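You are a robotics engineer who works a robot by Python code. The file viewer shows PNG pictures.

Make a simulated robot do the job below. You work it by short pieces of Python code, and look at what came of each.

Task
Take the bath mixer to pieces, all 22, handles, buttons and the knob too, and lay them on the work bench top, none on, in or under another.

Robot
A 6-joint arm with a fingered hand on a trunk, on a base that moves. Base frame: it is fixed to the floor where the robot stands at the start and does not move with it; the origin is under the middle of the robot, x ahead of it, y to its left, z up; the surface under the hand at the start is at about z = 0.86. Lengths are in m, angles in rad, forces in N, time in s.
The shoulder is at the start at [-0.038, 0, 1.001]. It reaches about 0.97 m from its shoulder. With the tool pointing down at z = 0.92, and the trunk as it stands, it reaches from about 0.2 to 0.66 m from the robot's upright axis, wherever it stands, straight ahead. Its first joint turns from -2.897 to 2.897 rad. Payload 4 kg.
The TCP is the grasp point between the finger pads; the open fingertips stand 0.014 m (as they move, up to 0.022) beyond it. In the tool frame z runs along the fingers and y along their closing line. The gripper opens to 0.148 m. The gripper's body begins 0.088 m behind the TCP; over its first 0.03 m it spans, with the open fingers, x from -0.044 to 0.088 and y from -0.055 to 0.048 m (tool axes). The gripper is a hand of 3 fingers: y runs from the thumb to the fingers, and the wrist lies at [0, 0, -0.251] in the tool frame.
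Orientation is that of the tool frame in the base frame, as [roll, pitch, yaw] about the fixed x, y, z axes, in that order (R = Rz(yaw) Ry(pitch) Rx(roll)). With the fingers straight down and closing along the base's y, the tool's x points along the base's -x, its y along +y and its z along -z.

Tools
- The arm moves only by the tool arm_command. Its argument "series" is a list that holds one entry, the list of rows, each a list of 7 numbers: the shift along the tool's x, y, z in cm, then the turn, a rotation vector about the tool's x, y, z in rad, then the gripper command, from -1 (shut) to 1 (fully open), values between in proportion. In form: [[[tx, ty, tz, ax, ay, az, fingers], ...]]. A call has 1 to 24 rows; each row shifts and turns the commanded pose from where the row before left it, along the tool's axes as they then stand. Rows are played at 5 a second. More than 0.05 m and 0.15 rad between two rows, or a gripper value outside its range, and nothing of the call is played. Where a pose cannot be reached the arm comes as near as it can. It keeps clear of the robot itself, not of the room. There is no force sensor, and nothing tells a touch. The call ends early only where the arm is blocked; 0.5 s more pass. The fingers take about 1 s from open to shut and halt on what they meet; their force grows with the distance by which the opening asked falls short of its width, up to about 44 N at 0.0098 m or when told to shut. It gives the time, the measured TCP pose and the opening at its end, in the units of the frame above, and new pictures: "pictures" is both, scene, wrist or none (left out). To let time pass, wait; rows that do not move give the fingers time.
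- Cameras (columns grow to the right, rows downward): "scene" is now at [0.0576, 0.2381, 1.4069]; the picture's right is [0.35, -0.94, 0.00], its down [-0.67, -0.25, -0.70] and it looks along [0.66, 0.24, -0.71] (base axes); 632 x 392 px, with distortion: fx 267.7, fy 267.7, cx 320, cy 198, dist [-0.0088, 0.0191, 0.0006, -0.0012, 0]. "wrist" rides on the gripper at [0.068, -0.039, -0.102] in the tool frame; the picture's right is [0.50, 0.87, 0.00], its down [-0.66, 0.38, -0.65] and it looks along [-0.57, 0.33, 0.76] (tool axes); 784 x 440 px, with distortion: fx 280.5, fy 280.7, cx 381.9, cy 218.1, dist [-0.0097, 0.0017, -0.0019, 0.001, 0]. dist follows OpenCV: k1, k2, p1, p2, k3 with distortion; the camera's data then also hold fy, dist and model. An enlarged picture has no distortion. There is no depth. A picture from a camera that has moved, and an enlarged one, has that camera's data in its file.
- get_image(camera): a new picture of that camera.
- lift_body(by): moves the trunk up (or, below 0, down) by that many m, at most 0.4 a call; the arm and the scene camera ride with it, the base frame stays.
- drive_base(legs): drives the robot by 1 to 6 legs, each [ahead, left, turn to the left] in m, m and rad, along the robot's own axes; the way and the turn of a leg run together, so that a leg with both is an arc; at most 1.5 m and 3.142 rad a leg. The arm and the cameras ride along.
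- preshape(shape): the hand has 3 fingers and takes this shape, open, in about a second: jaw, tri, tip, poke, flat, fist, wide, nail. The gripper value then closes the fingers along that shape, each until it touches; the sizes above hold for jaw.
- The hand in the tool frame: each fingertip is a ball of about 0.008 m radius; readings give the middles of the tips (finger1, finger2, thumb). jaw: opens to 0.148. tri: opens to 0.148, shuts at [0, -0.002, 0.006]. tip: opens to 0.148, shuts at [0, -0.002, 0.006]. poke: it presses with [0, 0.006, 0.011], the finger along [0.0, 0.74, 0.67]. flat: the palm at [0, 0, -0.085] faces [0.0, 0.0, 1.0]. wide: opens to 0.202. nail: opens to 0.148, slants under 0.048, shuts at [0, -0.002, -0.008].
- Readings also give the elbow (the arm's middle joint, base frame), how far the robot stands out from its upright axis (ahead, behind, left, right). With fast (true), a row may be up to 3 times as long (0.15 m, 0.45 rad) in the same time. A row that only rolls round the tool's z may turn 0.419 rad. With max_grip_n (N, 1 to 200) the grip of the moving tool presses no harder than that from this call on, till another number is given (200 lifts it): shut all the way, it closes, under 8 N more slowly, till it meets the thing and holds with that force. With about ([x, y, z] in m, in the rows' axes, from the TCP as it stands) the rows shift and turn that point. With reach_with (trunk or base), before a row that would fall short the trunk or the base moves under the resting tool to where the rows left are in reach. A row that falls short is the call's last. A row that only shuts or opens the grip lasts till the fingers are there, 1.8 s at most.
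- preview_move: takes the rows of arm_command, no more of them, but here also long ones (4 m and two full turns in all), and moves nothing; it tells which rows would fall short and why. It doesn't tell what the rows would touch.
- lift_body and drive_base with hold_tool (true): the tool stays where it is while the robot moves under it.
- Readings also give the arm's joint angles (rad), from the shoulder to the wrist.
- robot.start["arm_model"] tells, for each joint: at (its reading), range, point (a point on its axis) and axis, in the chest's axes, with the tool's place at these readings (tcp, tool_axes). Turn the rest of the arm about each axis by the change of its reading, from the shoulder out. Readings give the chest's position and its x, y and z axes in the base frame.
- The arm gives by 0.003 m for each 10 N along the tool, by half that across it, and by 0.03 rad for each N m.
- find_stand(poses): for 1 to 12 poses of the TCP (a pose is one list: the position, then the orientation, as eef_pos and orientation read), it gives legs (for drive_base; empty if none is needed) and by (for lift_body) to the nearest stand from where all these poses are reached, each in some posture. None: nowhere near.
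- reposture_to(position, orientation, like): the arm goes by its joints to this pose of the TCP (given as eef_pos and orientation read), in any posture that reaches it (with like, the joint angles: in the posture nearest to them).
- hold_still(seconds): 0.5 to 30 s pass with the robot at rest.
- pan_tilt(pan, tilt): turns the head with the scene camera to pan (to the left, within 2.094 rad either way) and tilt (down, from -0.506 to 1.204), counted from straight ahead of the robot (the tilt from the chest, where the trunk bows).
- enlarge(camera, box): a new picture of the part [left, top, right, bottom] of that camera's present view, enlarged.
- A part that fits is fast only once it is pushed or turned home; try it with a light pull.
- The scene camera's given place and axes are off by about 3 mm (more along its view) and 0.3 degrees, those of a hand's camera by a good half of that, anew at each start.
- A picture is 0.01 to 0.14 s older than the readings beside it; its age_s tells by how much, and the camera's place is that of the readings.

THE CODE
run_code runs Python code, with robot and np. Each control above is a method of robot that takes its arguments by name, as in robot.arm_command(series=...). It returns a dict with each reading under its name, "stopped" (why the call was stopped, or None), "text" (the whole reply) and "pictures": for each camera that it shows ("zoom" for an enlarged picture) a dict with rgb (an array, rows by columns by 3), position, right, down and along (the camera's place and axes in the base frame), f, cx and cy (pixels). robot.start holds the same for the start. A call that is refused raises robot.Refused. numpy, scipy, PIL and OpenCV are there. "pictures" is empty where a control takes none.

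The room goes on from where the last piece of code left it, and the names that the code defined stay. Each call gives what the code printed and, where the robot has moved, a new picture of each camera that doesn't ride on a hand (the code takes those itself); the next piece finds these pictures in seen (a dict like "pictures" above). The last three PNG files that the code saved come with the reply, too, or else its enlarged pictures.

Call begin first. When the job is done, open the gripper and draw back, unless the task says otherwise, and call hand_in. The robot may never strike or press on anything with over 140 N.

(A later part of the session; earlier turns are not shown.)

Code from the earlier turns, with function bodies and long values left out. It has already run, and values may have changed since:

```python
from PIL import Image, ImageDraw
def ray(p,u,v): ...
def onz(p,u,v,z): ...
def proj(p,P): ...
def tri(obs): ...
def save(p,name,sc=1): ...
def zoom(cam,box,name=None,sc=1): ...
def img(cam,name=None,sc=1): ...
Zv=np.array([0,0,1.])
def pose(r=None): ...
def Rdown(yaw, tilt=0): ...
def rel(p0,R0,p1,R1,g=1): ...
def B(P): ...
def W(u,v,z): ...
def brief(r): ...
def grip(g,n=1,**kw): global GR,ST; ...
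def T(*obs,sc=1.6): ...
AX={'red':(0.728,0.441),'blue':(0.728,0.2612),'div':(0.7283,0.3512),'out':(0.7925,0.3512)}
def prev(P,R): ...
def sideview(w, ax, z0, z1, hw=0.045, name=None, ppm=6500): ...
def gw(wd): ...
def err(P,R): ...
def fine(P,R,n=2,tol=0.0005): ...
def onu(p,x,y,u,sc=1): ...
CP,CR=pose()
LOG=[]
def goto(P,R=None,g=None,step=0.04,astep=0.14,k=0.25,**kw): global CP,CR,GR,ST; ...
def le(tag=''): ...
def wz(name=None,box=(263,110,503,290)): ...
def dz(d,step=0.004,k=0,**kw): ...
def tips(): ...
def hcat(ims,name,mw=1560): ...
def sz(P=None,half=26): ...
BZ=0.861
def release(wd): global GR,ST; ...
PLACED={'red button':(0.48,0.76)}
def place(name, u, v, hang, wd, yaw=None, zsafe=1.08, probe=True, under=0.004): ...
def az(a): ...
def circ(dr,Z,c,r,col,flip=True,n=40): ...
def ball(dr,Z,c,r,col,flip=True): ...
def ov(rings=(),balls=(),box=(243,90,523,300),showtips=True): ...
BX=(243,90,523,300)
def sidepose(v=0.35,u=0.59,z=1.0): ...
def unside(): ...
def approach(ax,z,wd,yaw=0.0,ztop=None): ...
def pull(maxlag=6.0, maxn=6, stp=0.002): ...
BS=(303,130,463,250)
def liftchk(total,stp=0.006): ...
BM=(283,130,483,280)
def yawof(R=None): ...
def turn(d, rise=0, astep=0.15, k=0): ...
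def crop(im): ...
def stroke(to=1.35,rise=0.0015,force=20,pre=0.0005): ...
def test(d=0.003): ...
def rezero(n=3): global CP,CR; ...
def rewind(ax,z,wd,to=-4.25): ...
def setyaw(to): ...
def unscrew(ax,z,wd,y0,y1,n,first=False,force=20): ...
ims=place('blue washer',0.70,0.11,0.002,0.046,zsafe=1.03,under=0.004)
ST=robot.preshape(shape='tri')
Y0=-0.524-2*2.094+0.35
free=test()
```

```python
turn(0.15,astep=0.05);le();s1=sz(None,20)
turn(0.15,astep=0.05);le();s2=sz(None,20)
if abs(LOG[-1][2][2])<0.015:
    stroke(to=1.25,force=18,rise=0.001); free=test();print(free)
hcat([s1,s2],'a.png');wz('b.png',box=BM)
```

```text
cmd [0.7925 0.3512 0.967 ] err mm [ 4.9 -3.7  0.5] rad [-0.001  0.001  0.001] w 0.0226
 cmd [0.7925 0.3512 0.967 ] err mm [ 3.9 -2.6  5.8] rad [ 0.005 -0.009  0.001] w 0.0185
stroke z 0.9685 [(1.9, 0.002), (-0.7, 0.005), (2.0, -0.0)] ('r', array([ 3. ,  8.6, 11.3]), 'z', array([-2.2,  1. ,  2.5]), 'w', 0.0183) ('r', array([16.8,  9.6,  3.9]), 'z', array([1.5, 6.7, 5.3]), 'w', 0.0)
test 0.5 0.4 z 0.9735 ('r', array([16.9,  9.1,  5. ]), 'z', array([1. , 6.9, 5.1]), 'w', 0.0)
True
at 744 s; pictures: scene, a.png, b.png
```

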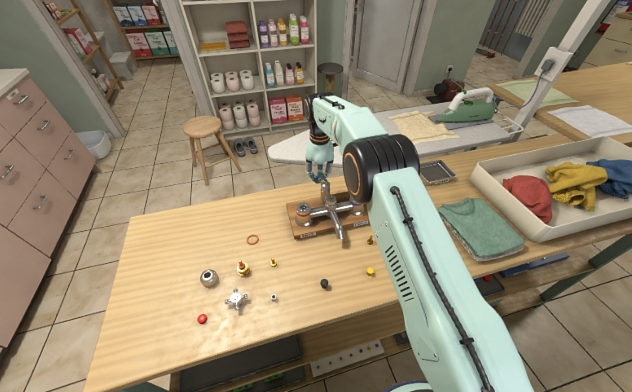

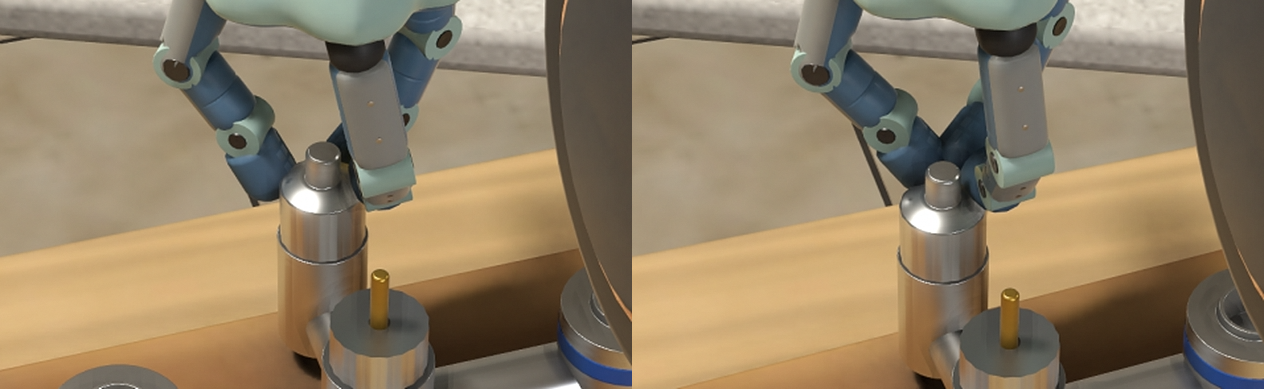

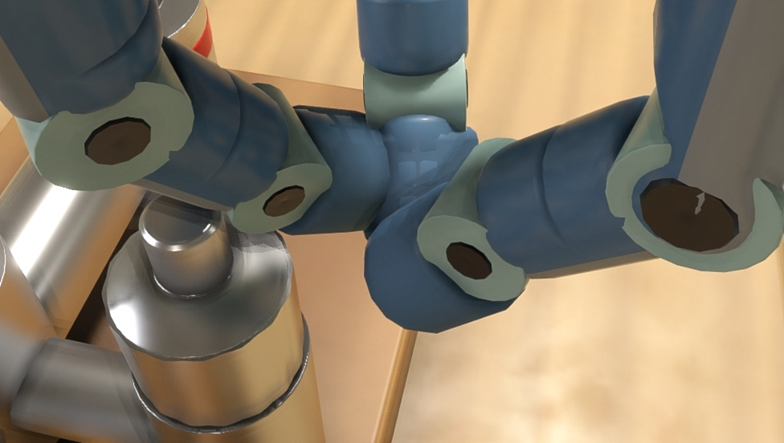

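```python
dz(0.02,0.004);dz(0.06,0.02)
goto(CP,CR,g=1);grip(1,4);print(ST['fingertips'])
setyaw(-0.524); rezero()
goto(W(0.70,0.35,1.07),Rdown(-0.524))
w=img('wrist'); Zb2=zoom('wrist',[190,0,570,240],'a.png',1.6)
goto(W(0.745,0.43,1.08),Rdown(-2.094))
w=img('wrist'); Zc2=zoom('wrist',[190,20,570,260],'b.png',1.6)
```

```text
dz+0.020 cmd [0.7925 0.3512 0.9935] err mm [ 0.2 -0.3 -1.5] rad [0.001 0.    0.004] w 0.0
dz+0.060 cmd [0.7925 0.3512 1.0535] err mm [ 0.9  0.7 -0.8] rad [-0.001  0.001  0.004] w 0.0
[[0.0708, 0.0412, 0.0059], [-0.0697, 0.0409, 0.0065], [-0.0008, -0.0825, 0.0065]]
rezero [ 1.5 -0.5 -0.6]
at 755 s; pictures: scene, a.png, b.png
```

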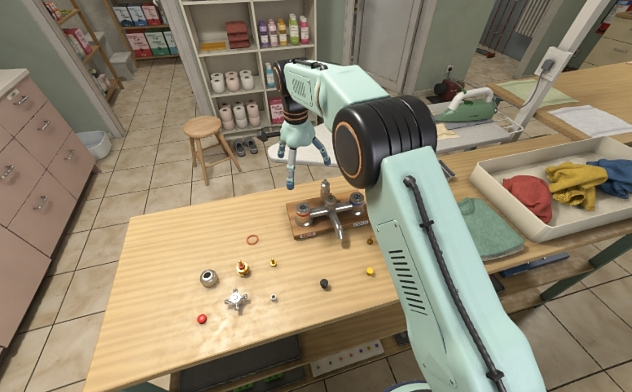

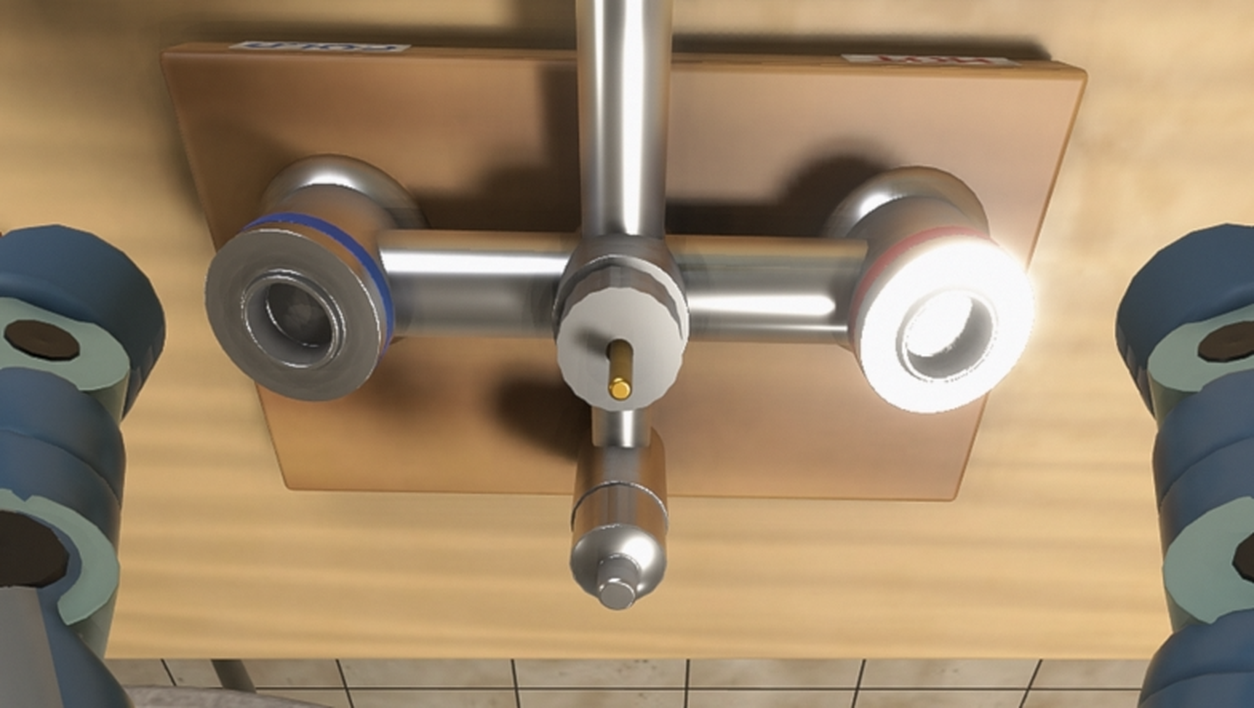

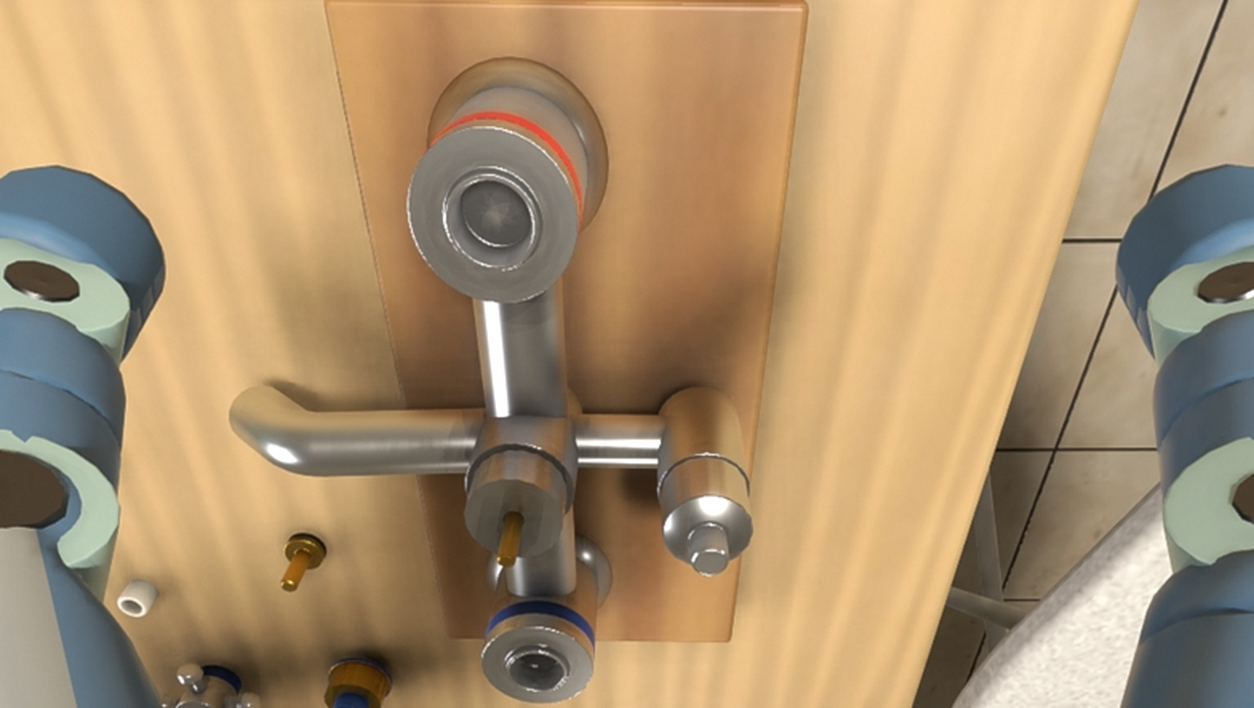

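```python
print('out',T((Zb2,617,595),(Zc2,709,561)))
print('rod',T((Zb2,619,390),(Zc2,507,560)))
print('blue',T((Zb2,291,316),(Zc2,537,663)))
print('red',T((Zb2,946,334),(Zc2,492,219)))
```

```text
out (array([0.7653, 0.3456, 0.984 ]), [0.0003, 0.0003])
rod (array([0.703 , 0.3471, 0.9854]), [0.0003, 0.0003])
blue (array([0.7002, 0.256 , 0.9424]), [0.0003, 0.0003])
red (array([0.7038, 0.4359, 0.9473]), [0.0003, 0.0003])
at 755 s; pictures: none, as the robot has not moved
```

```python
AX={'red':(0.7038,0.4362),'blue':(0.7005,0.2565),'div':(0.7025,0.3468),'out':(0.7660,0.3457)}
def views(ax,z,wd,ztop,yaws=(-4.3,-2.73,-1.16,0.41),box=(353,150,413,215),rings=()):
    ims=[];Zs=[]
    goto(W(*ax,max(CP[2],1.04)),CR,g=gw(wd)); setyaw(yaws[0]); goto(W(*ax,z),Rdown(yaws[0]),step=0.015)
    for y in yaws:
        setyaw(y); goto(W(*ax,z),Rdown(y),k=0.2)
        im=ov([(ax,r,zz) for r,zz in rings],box=box,showtips=False); Zs.append(LZ)
        ims.append(im.crop((197,0,587,im.height)))
    return ims,Zs
ims,Zs=views(AX['out'],1.0,0.05,0.984,rings=[(0.006,0.9825)],box=(333,140,433,215))
hcat(ims,'a.png')
```

```text
at 765 s; pictures: scene, a.png
```

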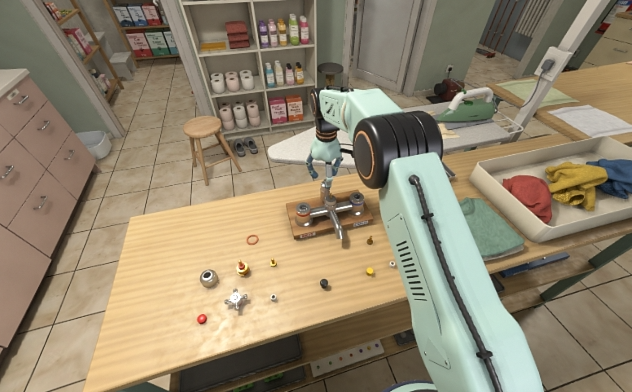

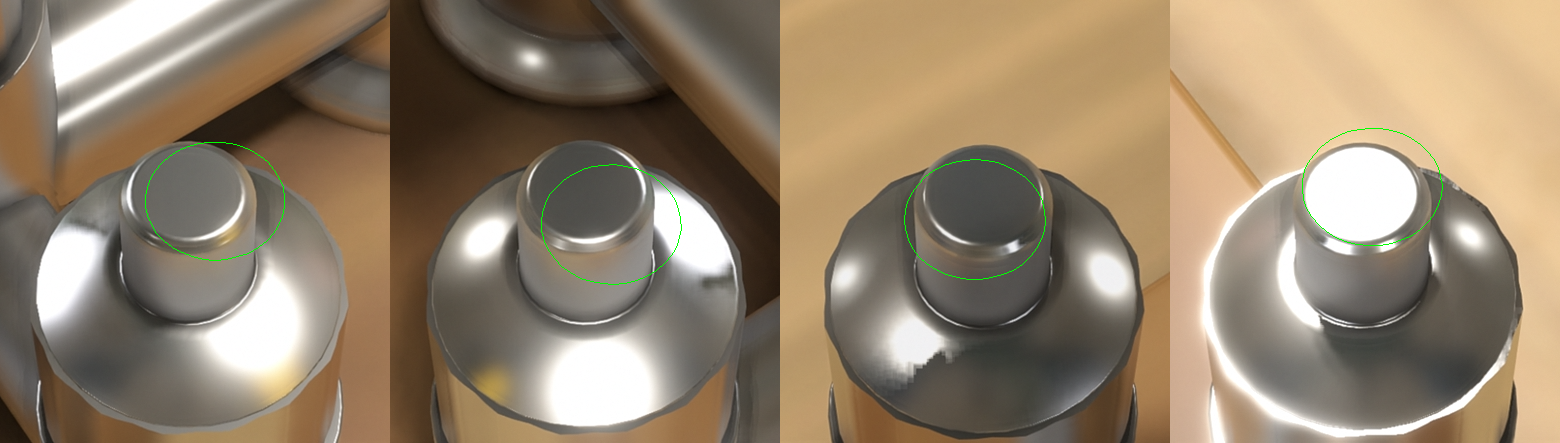

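```python
AX['out']=(0.7655,0.3453)
NOM=np.radians([30,150,-90])
def lag():
    t=np.array(ST['fingertips']); a=np.arctan2(t[:,1],t[:,0])-NOM; a=(a+np.pi)%(2*np.pi)-np.pi
    # positive: the tips trail an anticlockwise (from above) turn
    return a.round(2),np.hypot(t[:,0],t[:,1]).round(4)*1000,(t[:,2]*1000).round(1),(t[:,:2].mean(0)*1000).round(1)
setyaw(-3.23); R=Rdown(-3.23)
goto(W(*AX['out'],0.98),R,g=gw(0.044),step=0.01,k=0);goto(W(*AX['out'],0.963),R,step=0.005,k=0);le()
grip(-1,max_grip_n=25);print(lag(),ST['gripper_width'])
ims=[wz(box=BS)]
for i in range(5):
    turn(0.07,astep=0.035); L=lag(); print(i,L,ST['gripper_width'],LOG[-1][1].round(1),LOG[-1][2].round(3))
    if L[0].mean()>0.33 or np.linalg.norm(L[3])>3.5: break
ims.append(wz(box=BS))
hcat(ims,'a.png')
```

```text
cmd [0.7655 0.3453 0.963 ] err mm [0.7 0.7 0. ] rad [ 0.002  0.002 -0.004] w 0.0435
(array([-0.01, -0.02, -0.02]), array([21.2, 20.9, 18.5]), array([5.1, 5.2, 5.1]), array([0.1, 0.9])) 0.0254
0 (array([ 0.04,  0.05, -0.02]), array([19.8, 19.4, 18.5]), array([4.4, 4.9, 5.1]), array([-0.3,  0.3])) 0.0252 [ 0.9  0.7 -0.5] [ 0.001  0.002 -0.002]
1 (array([ 0.09,  0.11, -0.02]), array([20.4, 20.7, 18.5]), array([5.2, 5.4, 5.1]), array([-0.9,  0.5])) 0.0252 [ 1.3 -0.5  0.5] [ 0.004 -0.    -0.004]
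2 (array([ 0.09,  0.11, -0.02]), array([20.4, 20.7, 18.5]), array([5.2, 5.4, 5.1]), array([-0.9,  0.5])) 0.0252 [ 1.3 -0.5  0.6] [ 0.005 -0.001 -0.006]
3 (array([-0.13, -0.11, -0.02]), array([21.5, 19.7, 18.5]), array([5.1, 4.5, 5.1]), array([1.2, 0.5])) 0.0251 [-1.   0.3 -2.2] [-0.003  0.004 -0.006]
4 (array([-0.13, -0.11, -0.02]), array([21.5, 19.7, 18.5]), array([5.1, 4.5, 5.1]), array([1.2, 0.5])) 0.0251 [-0.9  0.2 -2.2] [-0.001 -0.004  0.001]
at 776 s; pictures: scene, a.png
```

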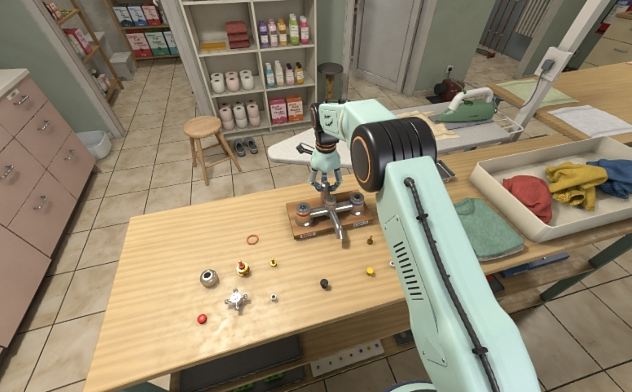

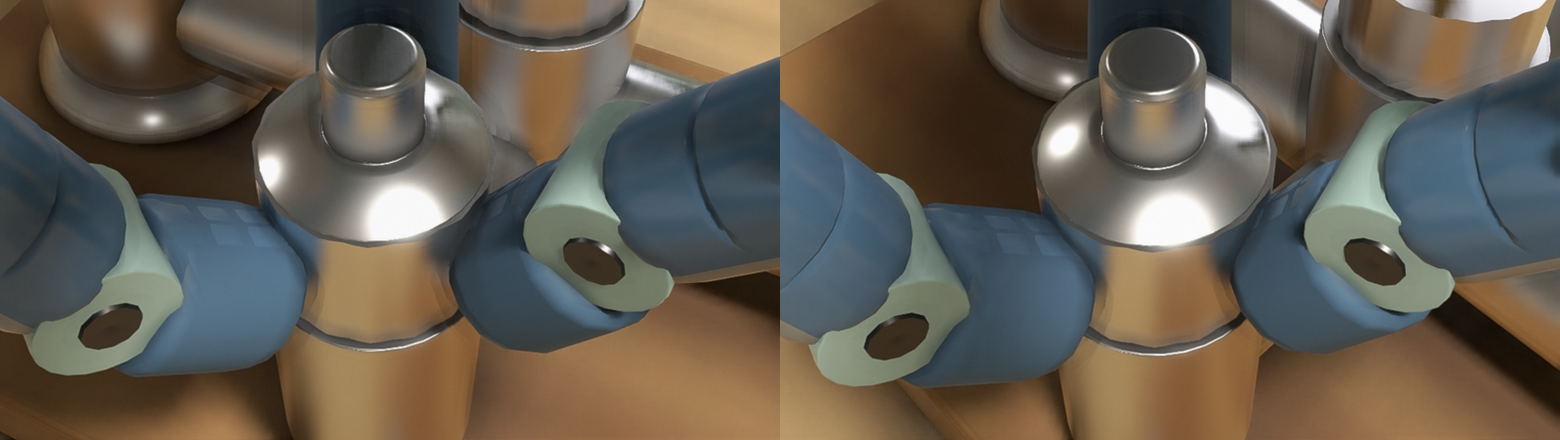

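```python
def guard():
    L=lag(); return abs(L[0][:2].mean())<0.33 and np.linalg.norm(L[3])<3.5 and np.linalg.norm(LOG[-1][1][:2])<3.2 and L[2].min()>2.5
bx=(343,150,423,225)
ims=[crop(wz(box=bx))]
for d in (0.12,0.15,0.2,0.25):
    turn(d,astep=0.06); print(lag(),ST['gripper_width'],LOG[-1][1].round(1))
    if len(ims)<3: ims.append(crop(wz(box=bx)))
    if not guard(): print('guard');break
hcat(ims,'a.png');print(yawof())
```

```text
(array([-0.07,  0.01, -0.02]), array([20.1, 19.3, 18.5]), array([4.6, 4.7, 5.1]), array([ 0.3, -0.1])) 0.0251 [-0.7  0.1 -2.2]
(array([-0.07,  0.01, -0.02]), array([20.1, 19.3, 18.5]), array([4.6, 4.7, 5.1]), array([ 0.3, -0.1])) 0.0251 [-0.8  0.1 -2.3]
(array([-0.01,  0.07, -0.02]), array([19.5, 20.3, 18.5]), array([4.9, 5.1, 5.1]), array([-0.5, -0. ])) 0.0253 [-0.7  0.3 -2.1]
(array([-0.05,  0.03, -0.02]), array([20.7, 20.1, 18.5]), array([5.6, 4.7, 5.1]), array([0.1, 0.2])) 0.0256 [-1.2  0.1 -2.1]
-2.1599999999999997
at 780 s; pictures: scene, a.png
```

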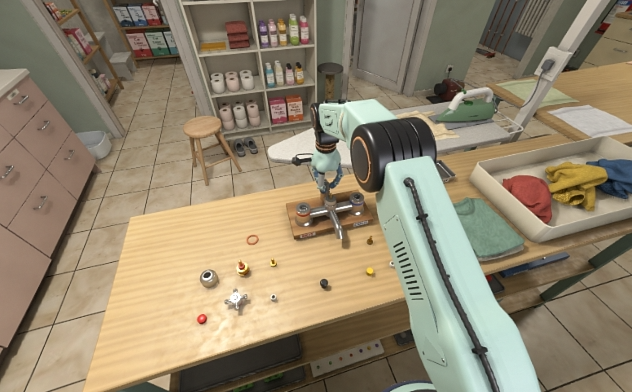

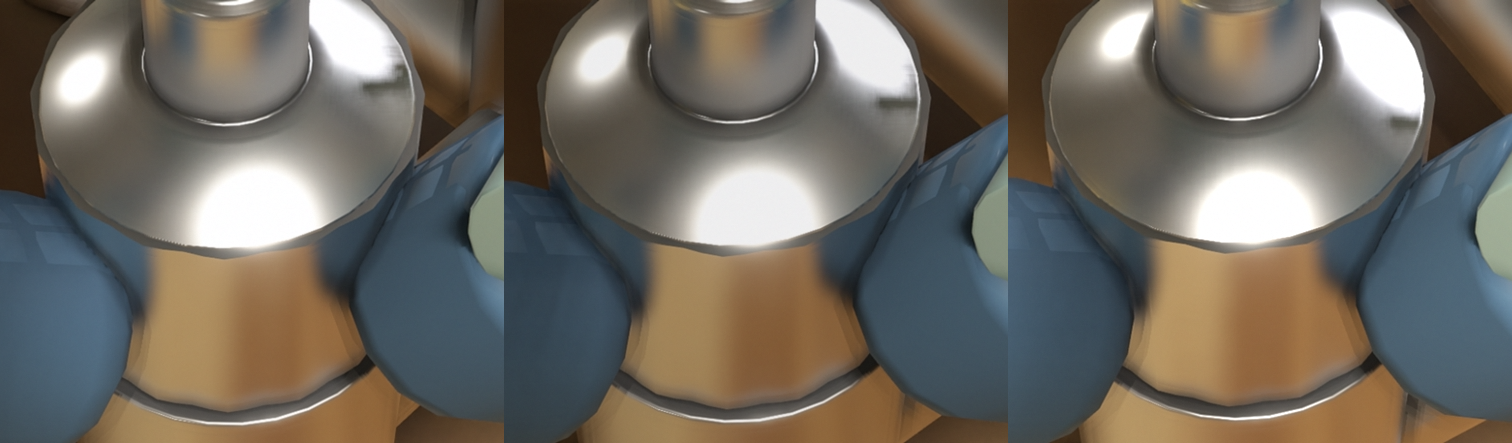

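```python
im=sz(CP+Zv*0.01,24); Z=LZ
A=W(*AX['out'],0); fa=30+np.degrees(yawof()); d=az(fa)
dr=ImageDraw.Draw(im)
c=proj(Z,A+Zv*0.984); print(c)
off=np.array([0.,0.])
def pp(P): return tuple(proj(Z,P)+off)
dr.ellipse([c[0]-3,c[1]-3,c[0]+3,c[1]+3],outline=(0,255,0))
Pr=A+d*0.064
for z in np.arange(0.962,0.9861,0.004): circ(dr,Z,Pr+Zv*z,0.003,(255,0,0),flip=False)
circ(dr,Z,Pr+Zv*0.962,0.0165,(255,0,0),flip=False)
for z in np.arange(0.962,0.9861,0.004): circ(dr,Z,W(*AX['div'],z),0.003,(0,255,0),flip=False)
im.resize((1264,778),Image.LANCZOS).save('a.png')
```

```text
[321.5879 181.7321]
at 780 s; pictures: a.png
```

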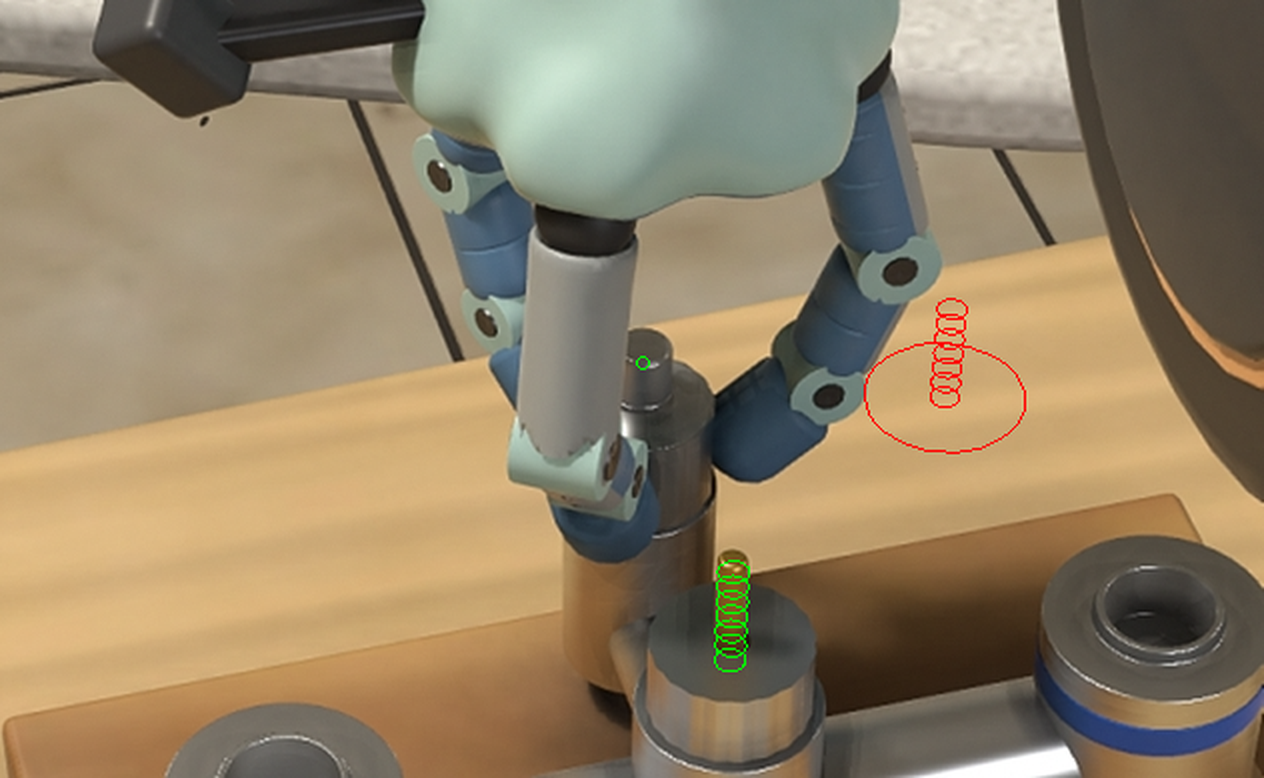

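```python
def rewind2(ax,z,wd,to,up=0.028):
    release(wd)
    goto(W(*ax,z+up),CR,step=0.01,k=0.3)
    turn(to-yawof(),astep=0.4,k=0.3)
    goto(W(*ax,z+0.012),Rdown(to),step=0.01,k=0.3)
    goto(W(*ax,z),Rdown(to),step=0.005,k=0.0)
def gstroke(to,force=25,pitch=0.0015,stp=0.4,first=0.1):
    grip(-1,max_grip_n=force); out=[]
    if not guard(): print('guard at grip',lag(),LOG[-1][1]); return False
    n=0
    while yawof()<to-0.01:
        d=min(first if n<4 else stp,to-yawof()); n+=1
        turn(d,rise=pitch*d/6.283,astep=0.14); L=lag()
        out.append((round(float(L[0][:2].mean()),2),round(float(LOG[-1][1][2]),1)))
        if not guard(): print('GUARD',out,L,LOG[-1][1]); return False
    print('stroke',out[::2],'z %.4f'%CP[2],ST['gripper_width']); return True
rewind2(AX['out'],0.9655,0.044,-4.36)
ok=gstroke(1.25)
if ok: print(test())
hcat([wz(box=BM),sz(None,22)],'a.png')
```

```text
stroke [(0.01, -0.2), (-0.01, -0.3), (0.02, -0.2), (0.02, -0.1), (0.02, -0.2), (-0.02, -0.3), (0.01, -0.3), (-0.03, -0.0), (-0.02, -0.1)] z 0.9668 0.0283
test -3.5 z 0.9698
False
at 804 s; pictures: scene, a.png
```

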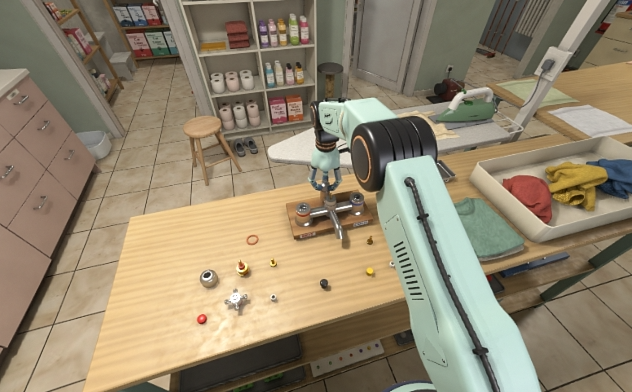

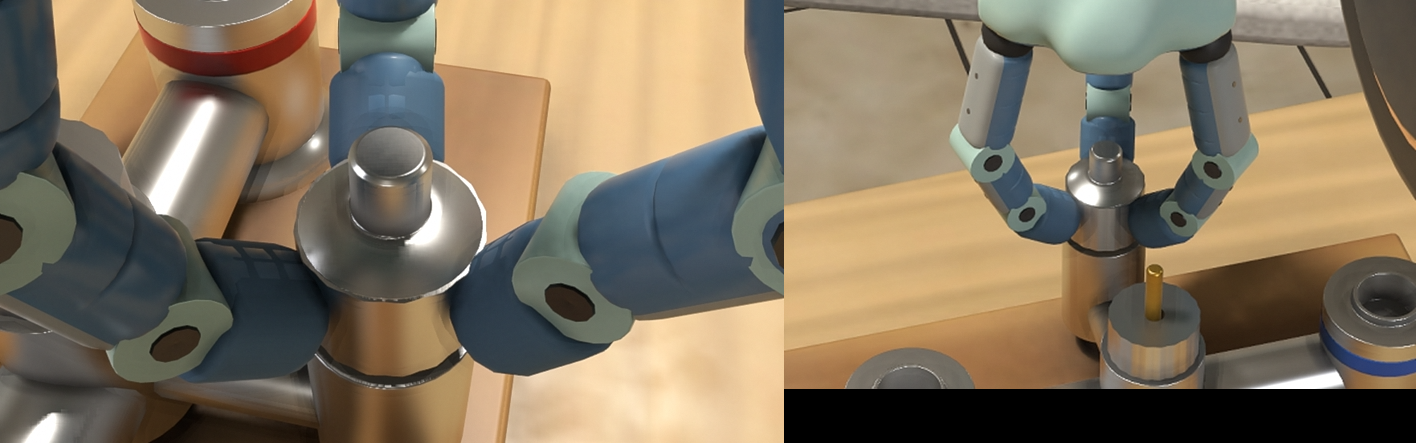

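```python
free=False
for n in range(3):
    rewind2(AX['out'],CP[2]-0.0003,0.044,-4.36)
    ok=gstroke(1.25,stp=0.55)
    if not ok: break
    free=test()
    if free: break
print(free)
hcat([wz(box=BM),sz(None,22)],'a.png')
```

```text
stroke [(0.01, -0.5), (0.01, -0.7), (-0.01, -1.0), (-0.01, -0.8), (-0.01, 0.3), (-0.01, -1.6), (-0.01, -0.9)] z 0.9679 0.0251
test -3.6 z 0.9709
stroke [(0.01, -0.8), (0.03, -0.7), (0.01, -1.5), (0.01, -0.5), (0.01, -0.1), (-0.04, -0.6), (-0.01, -0.1)] z 0.9689 0.027
test -4.3 z 0.9719
stroke [(0.05, -0.6), (0.01, -0.7), (-0.06, 0.3), (-0.03, 0.8), (0.02, -1.0), (-0.01, -0.0), (-0.01, 0.7)] z 0.9700 0.0255
test -1.3 -2.2 z 0.9750 ('r', array([20.5, 18.7, 20.2]), 'z', array([6.2, 6.1, 5.4]), 'w', 0.0252)
False
at 886 s; pictures: scene, a.png
```

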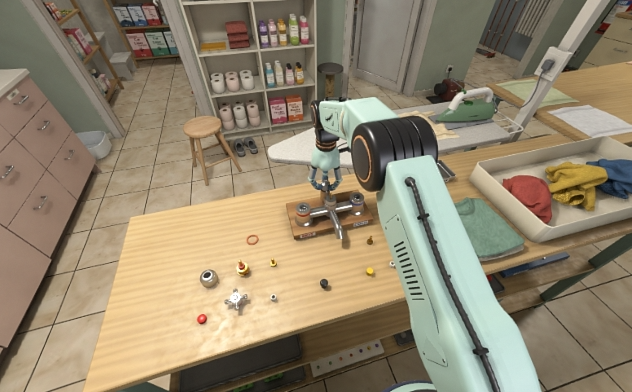

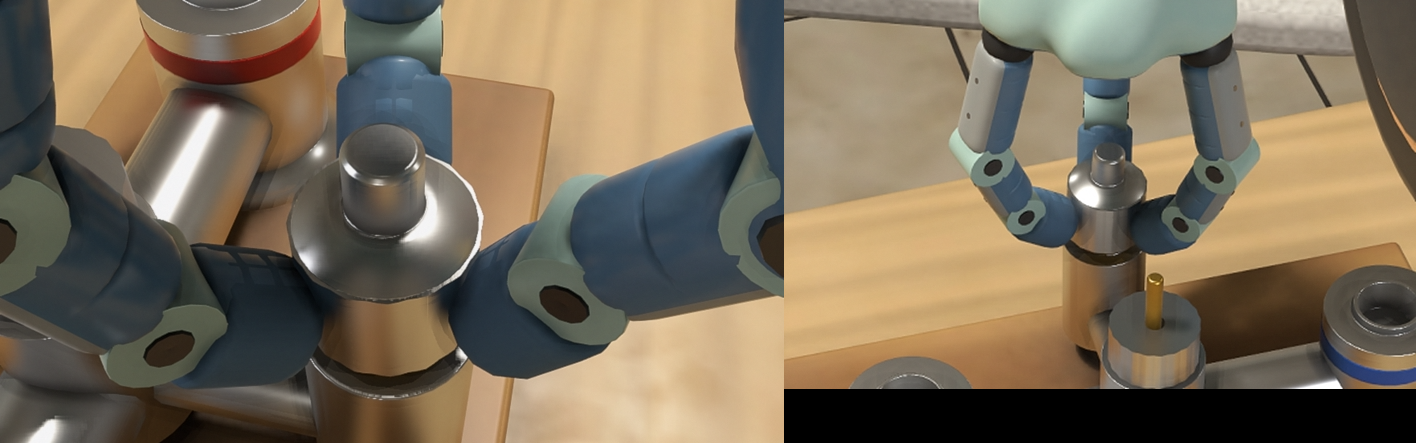

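```python
def drawup(n=10,stp=0.002,lim=4.5):
    es=[]
    for i in range(n):
        goto(CP+Zv*stp,CR,step=stp/2,k=0); e=LOG[-1][1]; es.append(float(e[2].round(1)))
        if e[2]<-lim: print('held',es); return False
    print(es,CP[2],tips()); return True
ok=drawup(6) and drawup(6,0.004)
if ok: dz(0.02,0.006)
hcat([wz(box=BM),sz(CP-Zv*0.04,26)],'a.png')
```

```text
[-2.0, -2.1, -1.3, -0.7, -1.6, -2.8] 0.9819549259907668 ('r', array([20.5, 18.9, 19.2]), 'z', array([5.9, 5.5, 5.3]), 'w', 0.0257)
[-0.9, -2.7, -0.2, -0.3, -2.4, -0.1] 1.0059549259907667 ('r', array([20.5, 18.9, 19.2]), 'z', array([5.9, 5.5, 5.3]), 'w', 0.0258)
dz+0.020 cmd [0.7655 0.3453 1.026 ] err mm [ 0.1  1.  -1.8] rad [ 0.003 -0.001  0.001] w 0.0258
at 898 s; pictures: scene, a.png
```

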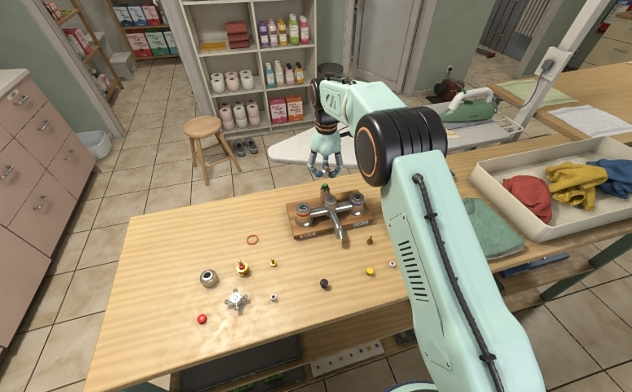

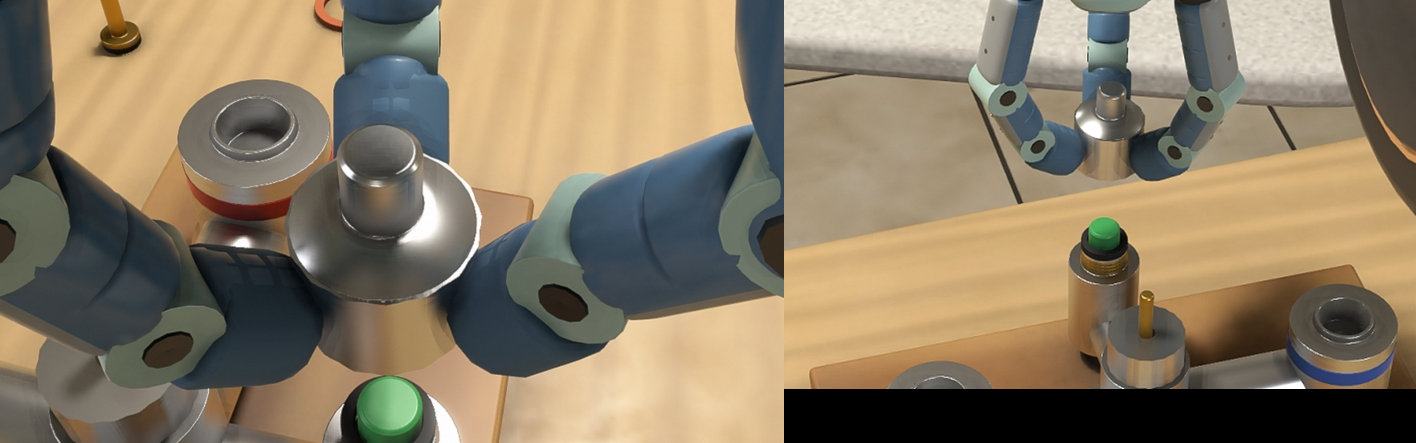

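```python
def place(name,u,v,hang,wd,yaw=None,zsafe=1.05,under=0.004):
    R=CR if yaw is None else Rdown(yaw)
    if CP[2]<zsafe-0.002: goto(np.r_[CP[:2],zsafe],CR,step=0.02,k=0.2)
    goto(W(u,v,max(zsafe,CP[2])),R,step=0.03,astep=0.12,k=0.3)
    zt=BZ+hang
    goto(W(u,v,zt+0.04),R,step=0.025,k=0.3);goto(W(u,v,zt+0.02),R,step=0.01,k=0.3); goto(W(u,v,zt+0.005),R,step=0.006,k=0.15);le()
    es=[]
    while CP[2]>zt-under:
        goto(CP-Zv*0.0015,CR,k=0); e=LOG[-1][1][2]; es.append(round(float(e),1))
        if e>2.6 or (len(es)>1 and e>1.8 and es[-2]>0.8): break
    zc=CP[2]+max(0,es[-1])/1000
    print('errs',es,'contact z %.4f expected %.4f'%(zc,zt))
    if es[-1]>1.0: goto(np.r_[CP[:2],zc-0.0003],CR,k=0)
    i1=wz(); release(wd)
    goto(CP+Zv*0.02,CR,step=0.007,k=0); goto(CP+Zv*0.04,CR,step=0.02); i2=wz()
    goto(np.r_[CP[:2],1.05],CR)
    PLACED[name]=(u,v)
    return [i1,i2]
rezero(); goto(np.r_[CP[:2],1.05],CR); turn(-1.25,astep=0.2,k=0.3)
ims=place('nipple',0.56,0.475,0.0215,0.044,yaw=0.0,under=0.005)
hcat(ims,'a.png')
goto(W(0.58,0.46,1.08),Rdown(-0.6,0.15),g=1)
goto(W(0.59,0.46,1.0),Rdown(-0.75,0.36),step=0.02); w=img('wrist')
hcat([sideview(w,AX[k],0.925,0.99,0.03,ppm=11000) for k in('out','div')],'b.png');print(ST['joint angles'])
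```

```text
rezero [-0.7  0.3 -1.1]
 cmd [0.56   0.475  0.8875] err mm [-0.9 -0.4  0.8] rad [ 0.002  0.001 -0.003] w 0.0255
errs [0.2, 0.9, 0.1, 0.3, 0.6, 1.0, 1.0] contact z 0.8781 expected 0.8825
view elev 19.7
view elev 23.6
[-0.267, 0.33, 0.0, 2.1, -0.384, 0.304, -0.215]
at 921 s; pictures: scene, a.png, b.png
```

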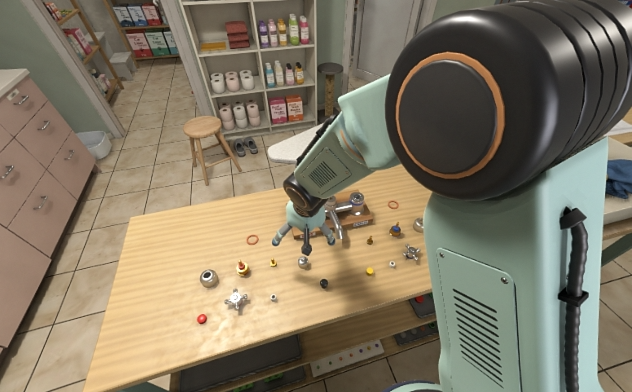

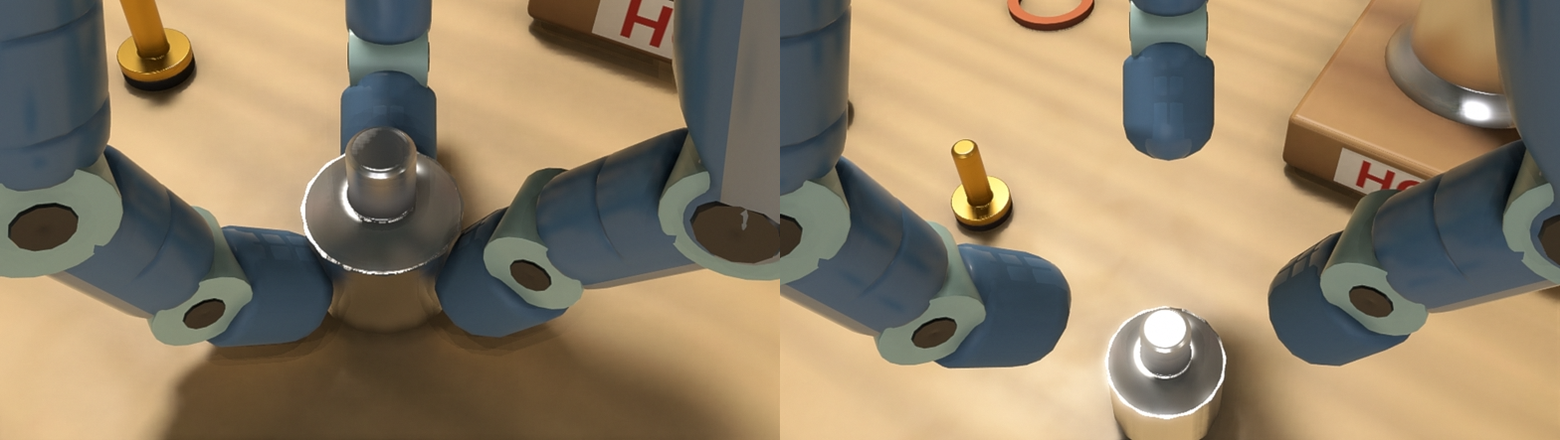

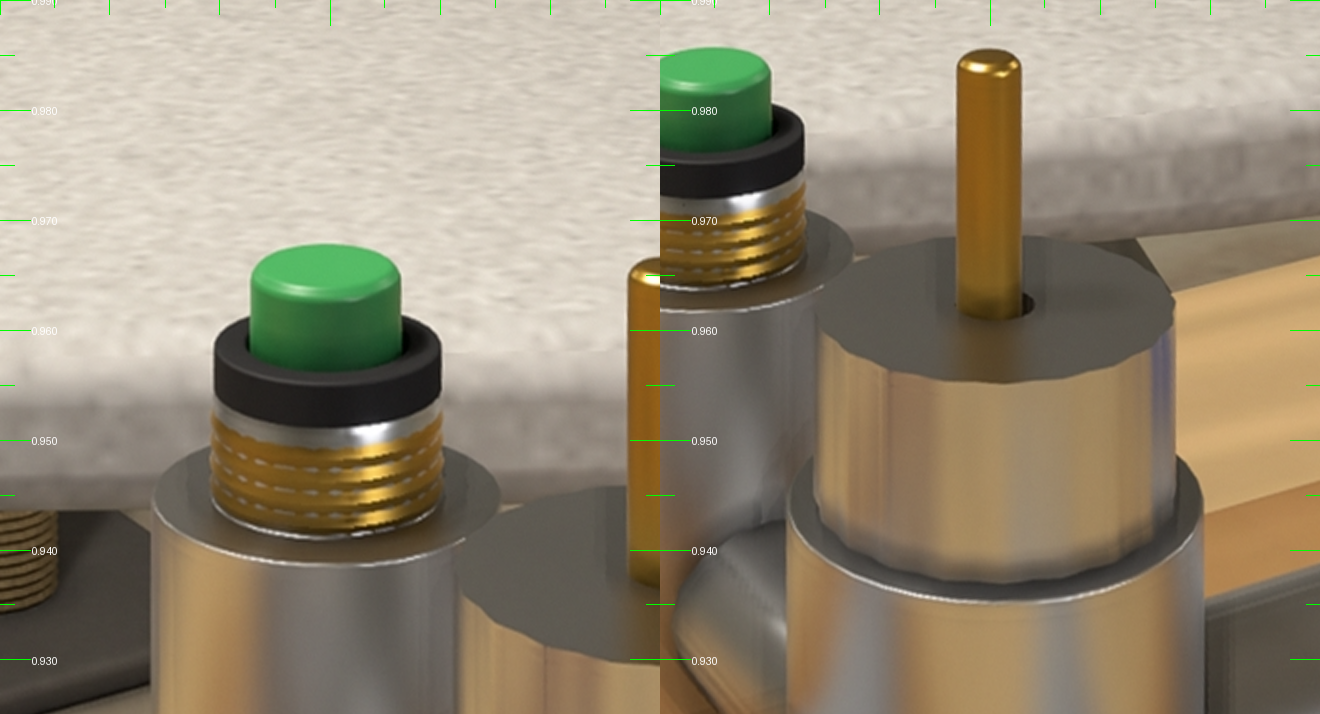

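```python
unside()
approach(AX['out'],0.9635,0.036,-0.524)
i1=ov([(AX['out'],0.0103,0.9575),(AX['out'],0.0069,0.9645)],box=BS)
grip(-1,max_grip_n=6);print(lag(),ST['gripper_width'],err(CP,CR))
i2=wz(box=BS)
ok=pull(maxlag=3.5)
i3=wz(box=BS)
hcat([i1,i2],'a.png');hcat([i3,sz(None,16)],'b.png')
```

```text
cmd [0.7655 0.3453 0.9635] err mm [0.7 0.9 1.6] rad [-0.005  0.002  0.001] w 0.0352
(array([0.03, 0.02, 0.03]), array([15.4, 16.1, 17.2]), array([5.4, 6.2, 6.1]), array([-0.1, -0.4])) 0.0158 (array([0.6749, 0.8614, 1.9   ]), array([-0.0033,  0.0014,  0.0014]))
pull errs [0.3, 1.1, 0.4] risen 6.4 ('r', array([14.4, 16.1, 17.2]), 'z', array([6.7, 6.2, 6.1]), 'w', 0.0157)
at 931 s; pictures: scene, a.png, b.png
```

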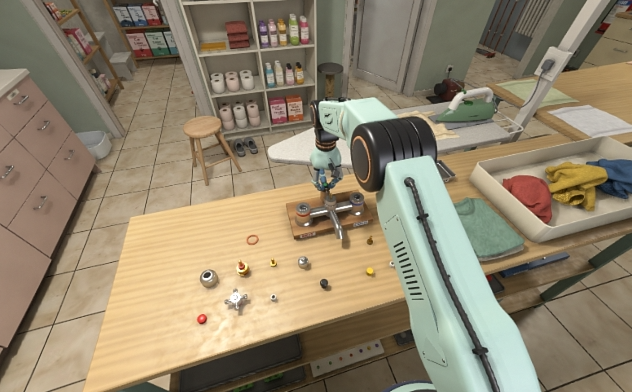

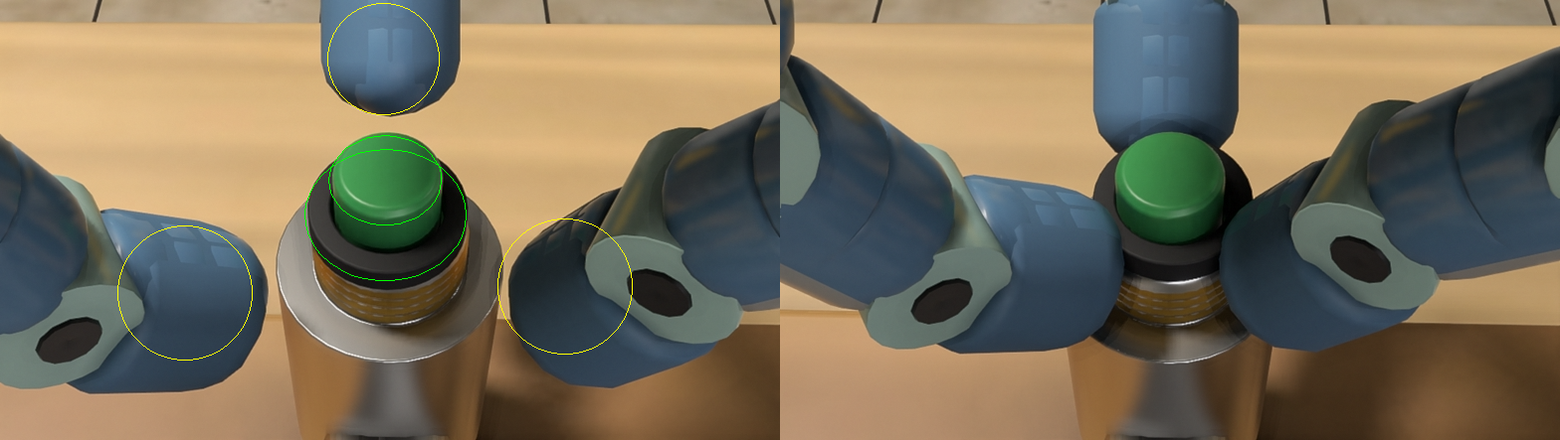

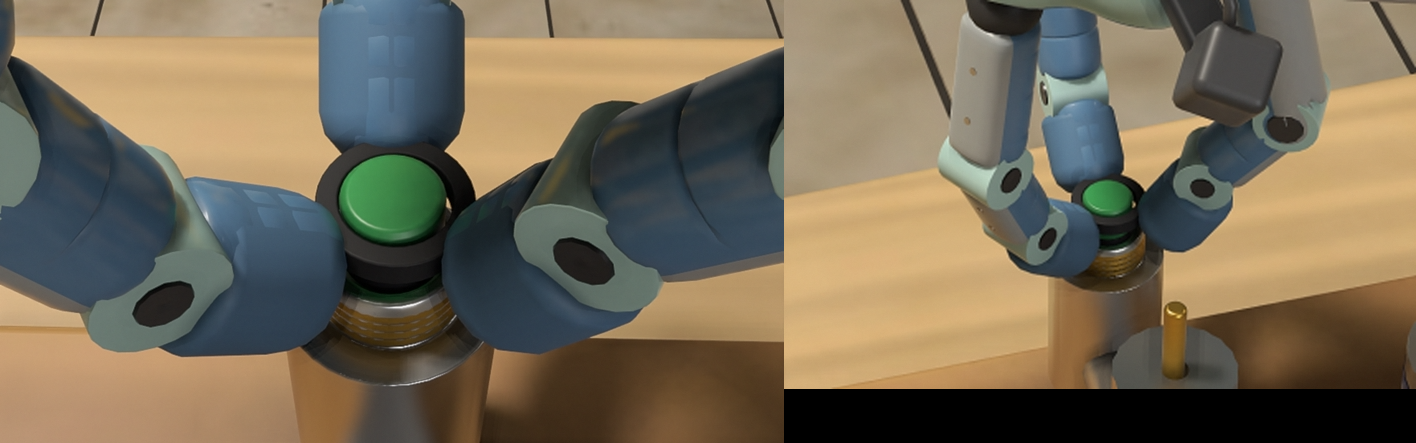

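```python
dz(0.01,0.002);dz(0.025,0.006); i0=wz(box=BS); print(tips())
if ST['gripper_width']>0.012:
    ims=place('black washer',0.48,0.37,0.0135,0.036,under=0.003)
    hcat([i0,ims[1]],'a.png')
    approach(AX['out'],0.9672,0.030,-0.524)
    i1=ov([(AX['out'],0.0069,0.9645)],box=BS)
    grip(-1,max_grip_n=8);print(lag(),ST['gripper_width'],err(CP,CR))
    ok=pull(maxlag=4.5)
    hcat([i1,wz(box=BS)],'b.png')
else: i0.save('a.png')
```

```text
dz+0.010 cmd [0.7655 0.3453 0.9795] err mm [-0.  -1.4 -0.3] rad [-0.003  0.001  0.001] w 0.0157
dz+0.025 cmd [0.7655 0.3453 1.0045] err mm [ 0.7 -0.5  0.3] rad [-0.004  0.     0.001] w 0.0157
('r', array([14.4, 16.6, 17.2]), 'z', array([6.7, 6.2, 6.1]), 'w', 0.0157)
 cmd [0.48   0.37   0.8795] err mm [ 1.1 -0.4  1.5] rad [ 0.006 -0.     0.002] w 0.0168
errs [0.1, -1.5, 0.9, 1.0, 2.2] contact z 0.8744 expected 0.8745
 cmd [0.7655 0.3453 0.9672] err mm [-1.5  0.1 -0.6] rad [ 0.004 -0.005  0.002] w 0.0304
(array([-0.05, -0.01,  0.01]), array([12.2, 13.9, 11.3]), array([5.7, 5.8, 6. ]), array([-0.4,  0.5])) 0.0094 (array([-1.3483,  0.0089, -0.2   ]), array([ 0.004 , -0.0049,  0.0024]))
pull errs [-1.0, -0.3, -0.4] risen 5.6 ('r', array([12.2, 13.9, 11.3]), 'z', array([5.7, 5.8, 6. ]), 'w', 0.0094)
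at 957 s; pictures: scene, a.png, b.png
```

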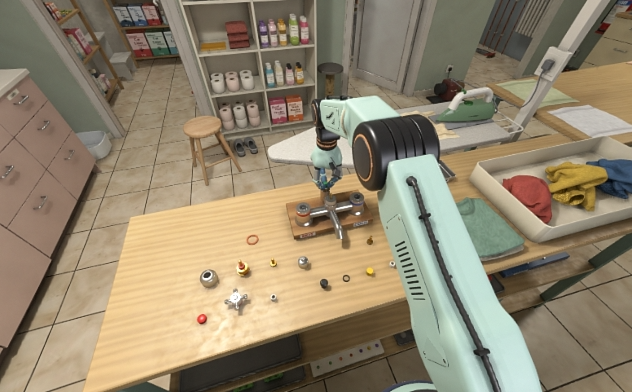

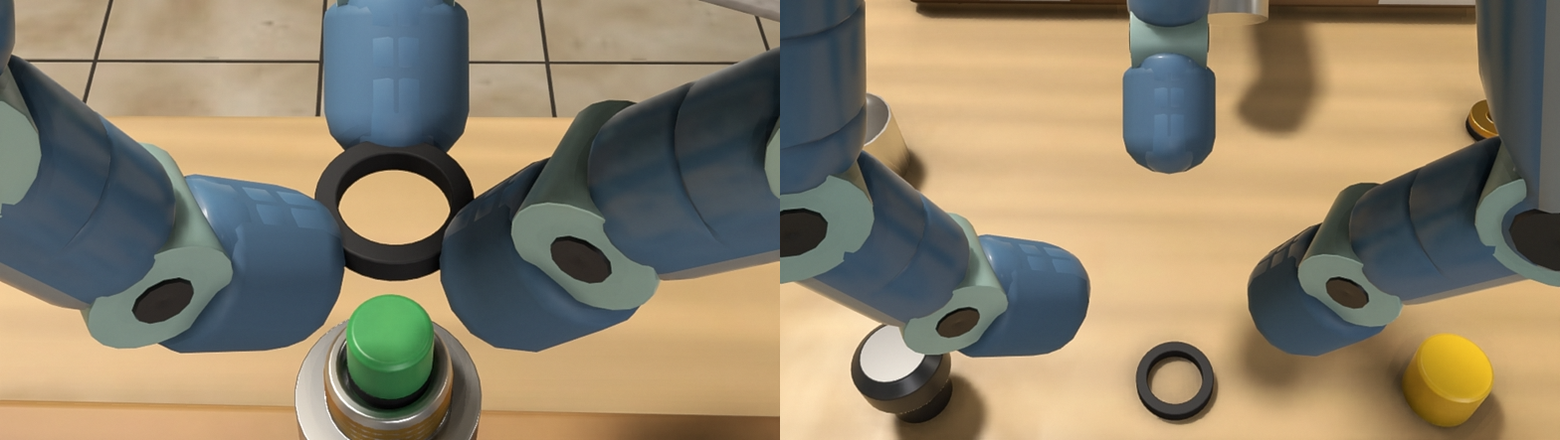

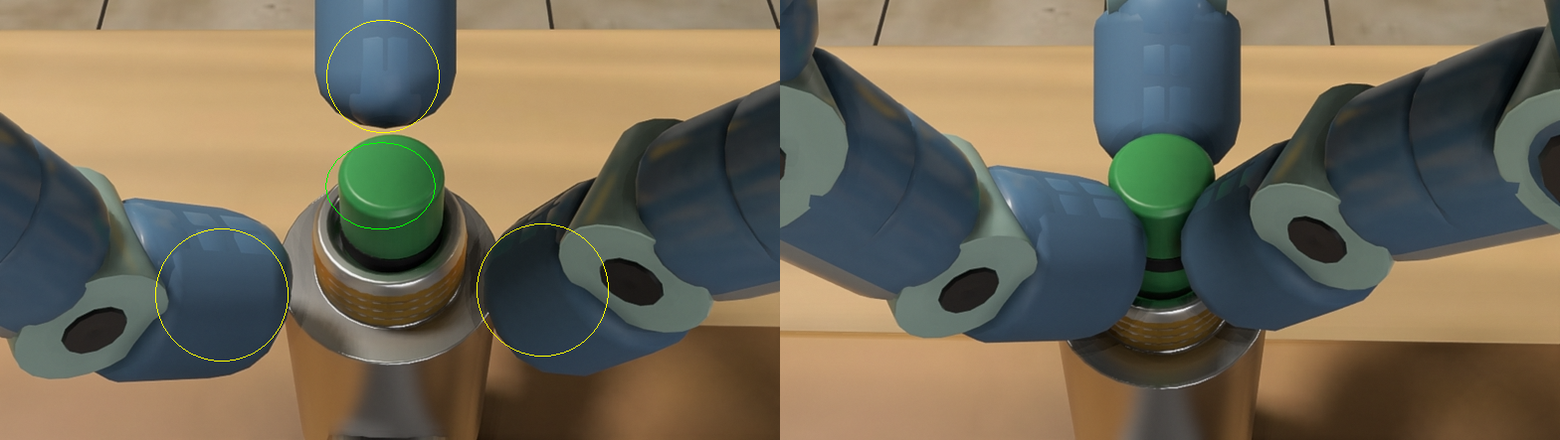

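```python
ok=drawup(5,0.004)
if ok: dz(0.025,0.006)
hcat([wz(box=BS),sz(CP-Zv*0.035,22)],'a.png')
```

```text
[-0.2, -0.9, 0.2, -0.6, 0.8] 0.9932 ('r', array([12.7, 14.3, 11.3]), 'z', array([6.8, 6.2, 6. ]), 'w', 0.0094)
dz+0.025 cmd [0.7655 0.3453 1.0182] err mm [-1.  -1.2 -0.7] rad [ 0.004 -0.005  0.002] w 0.0094
at 962 s; pictures: scene, a.png
```

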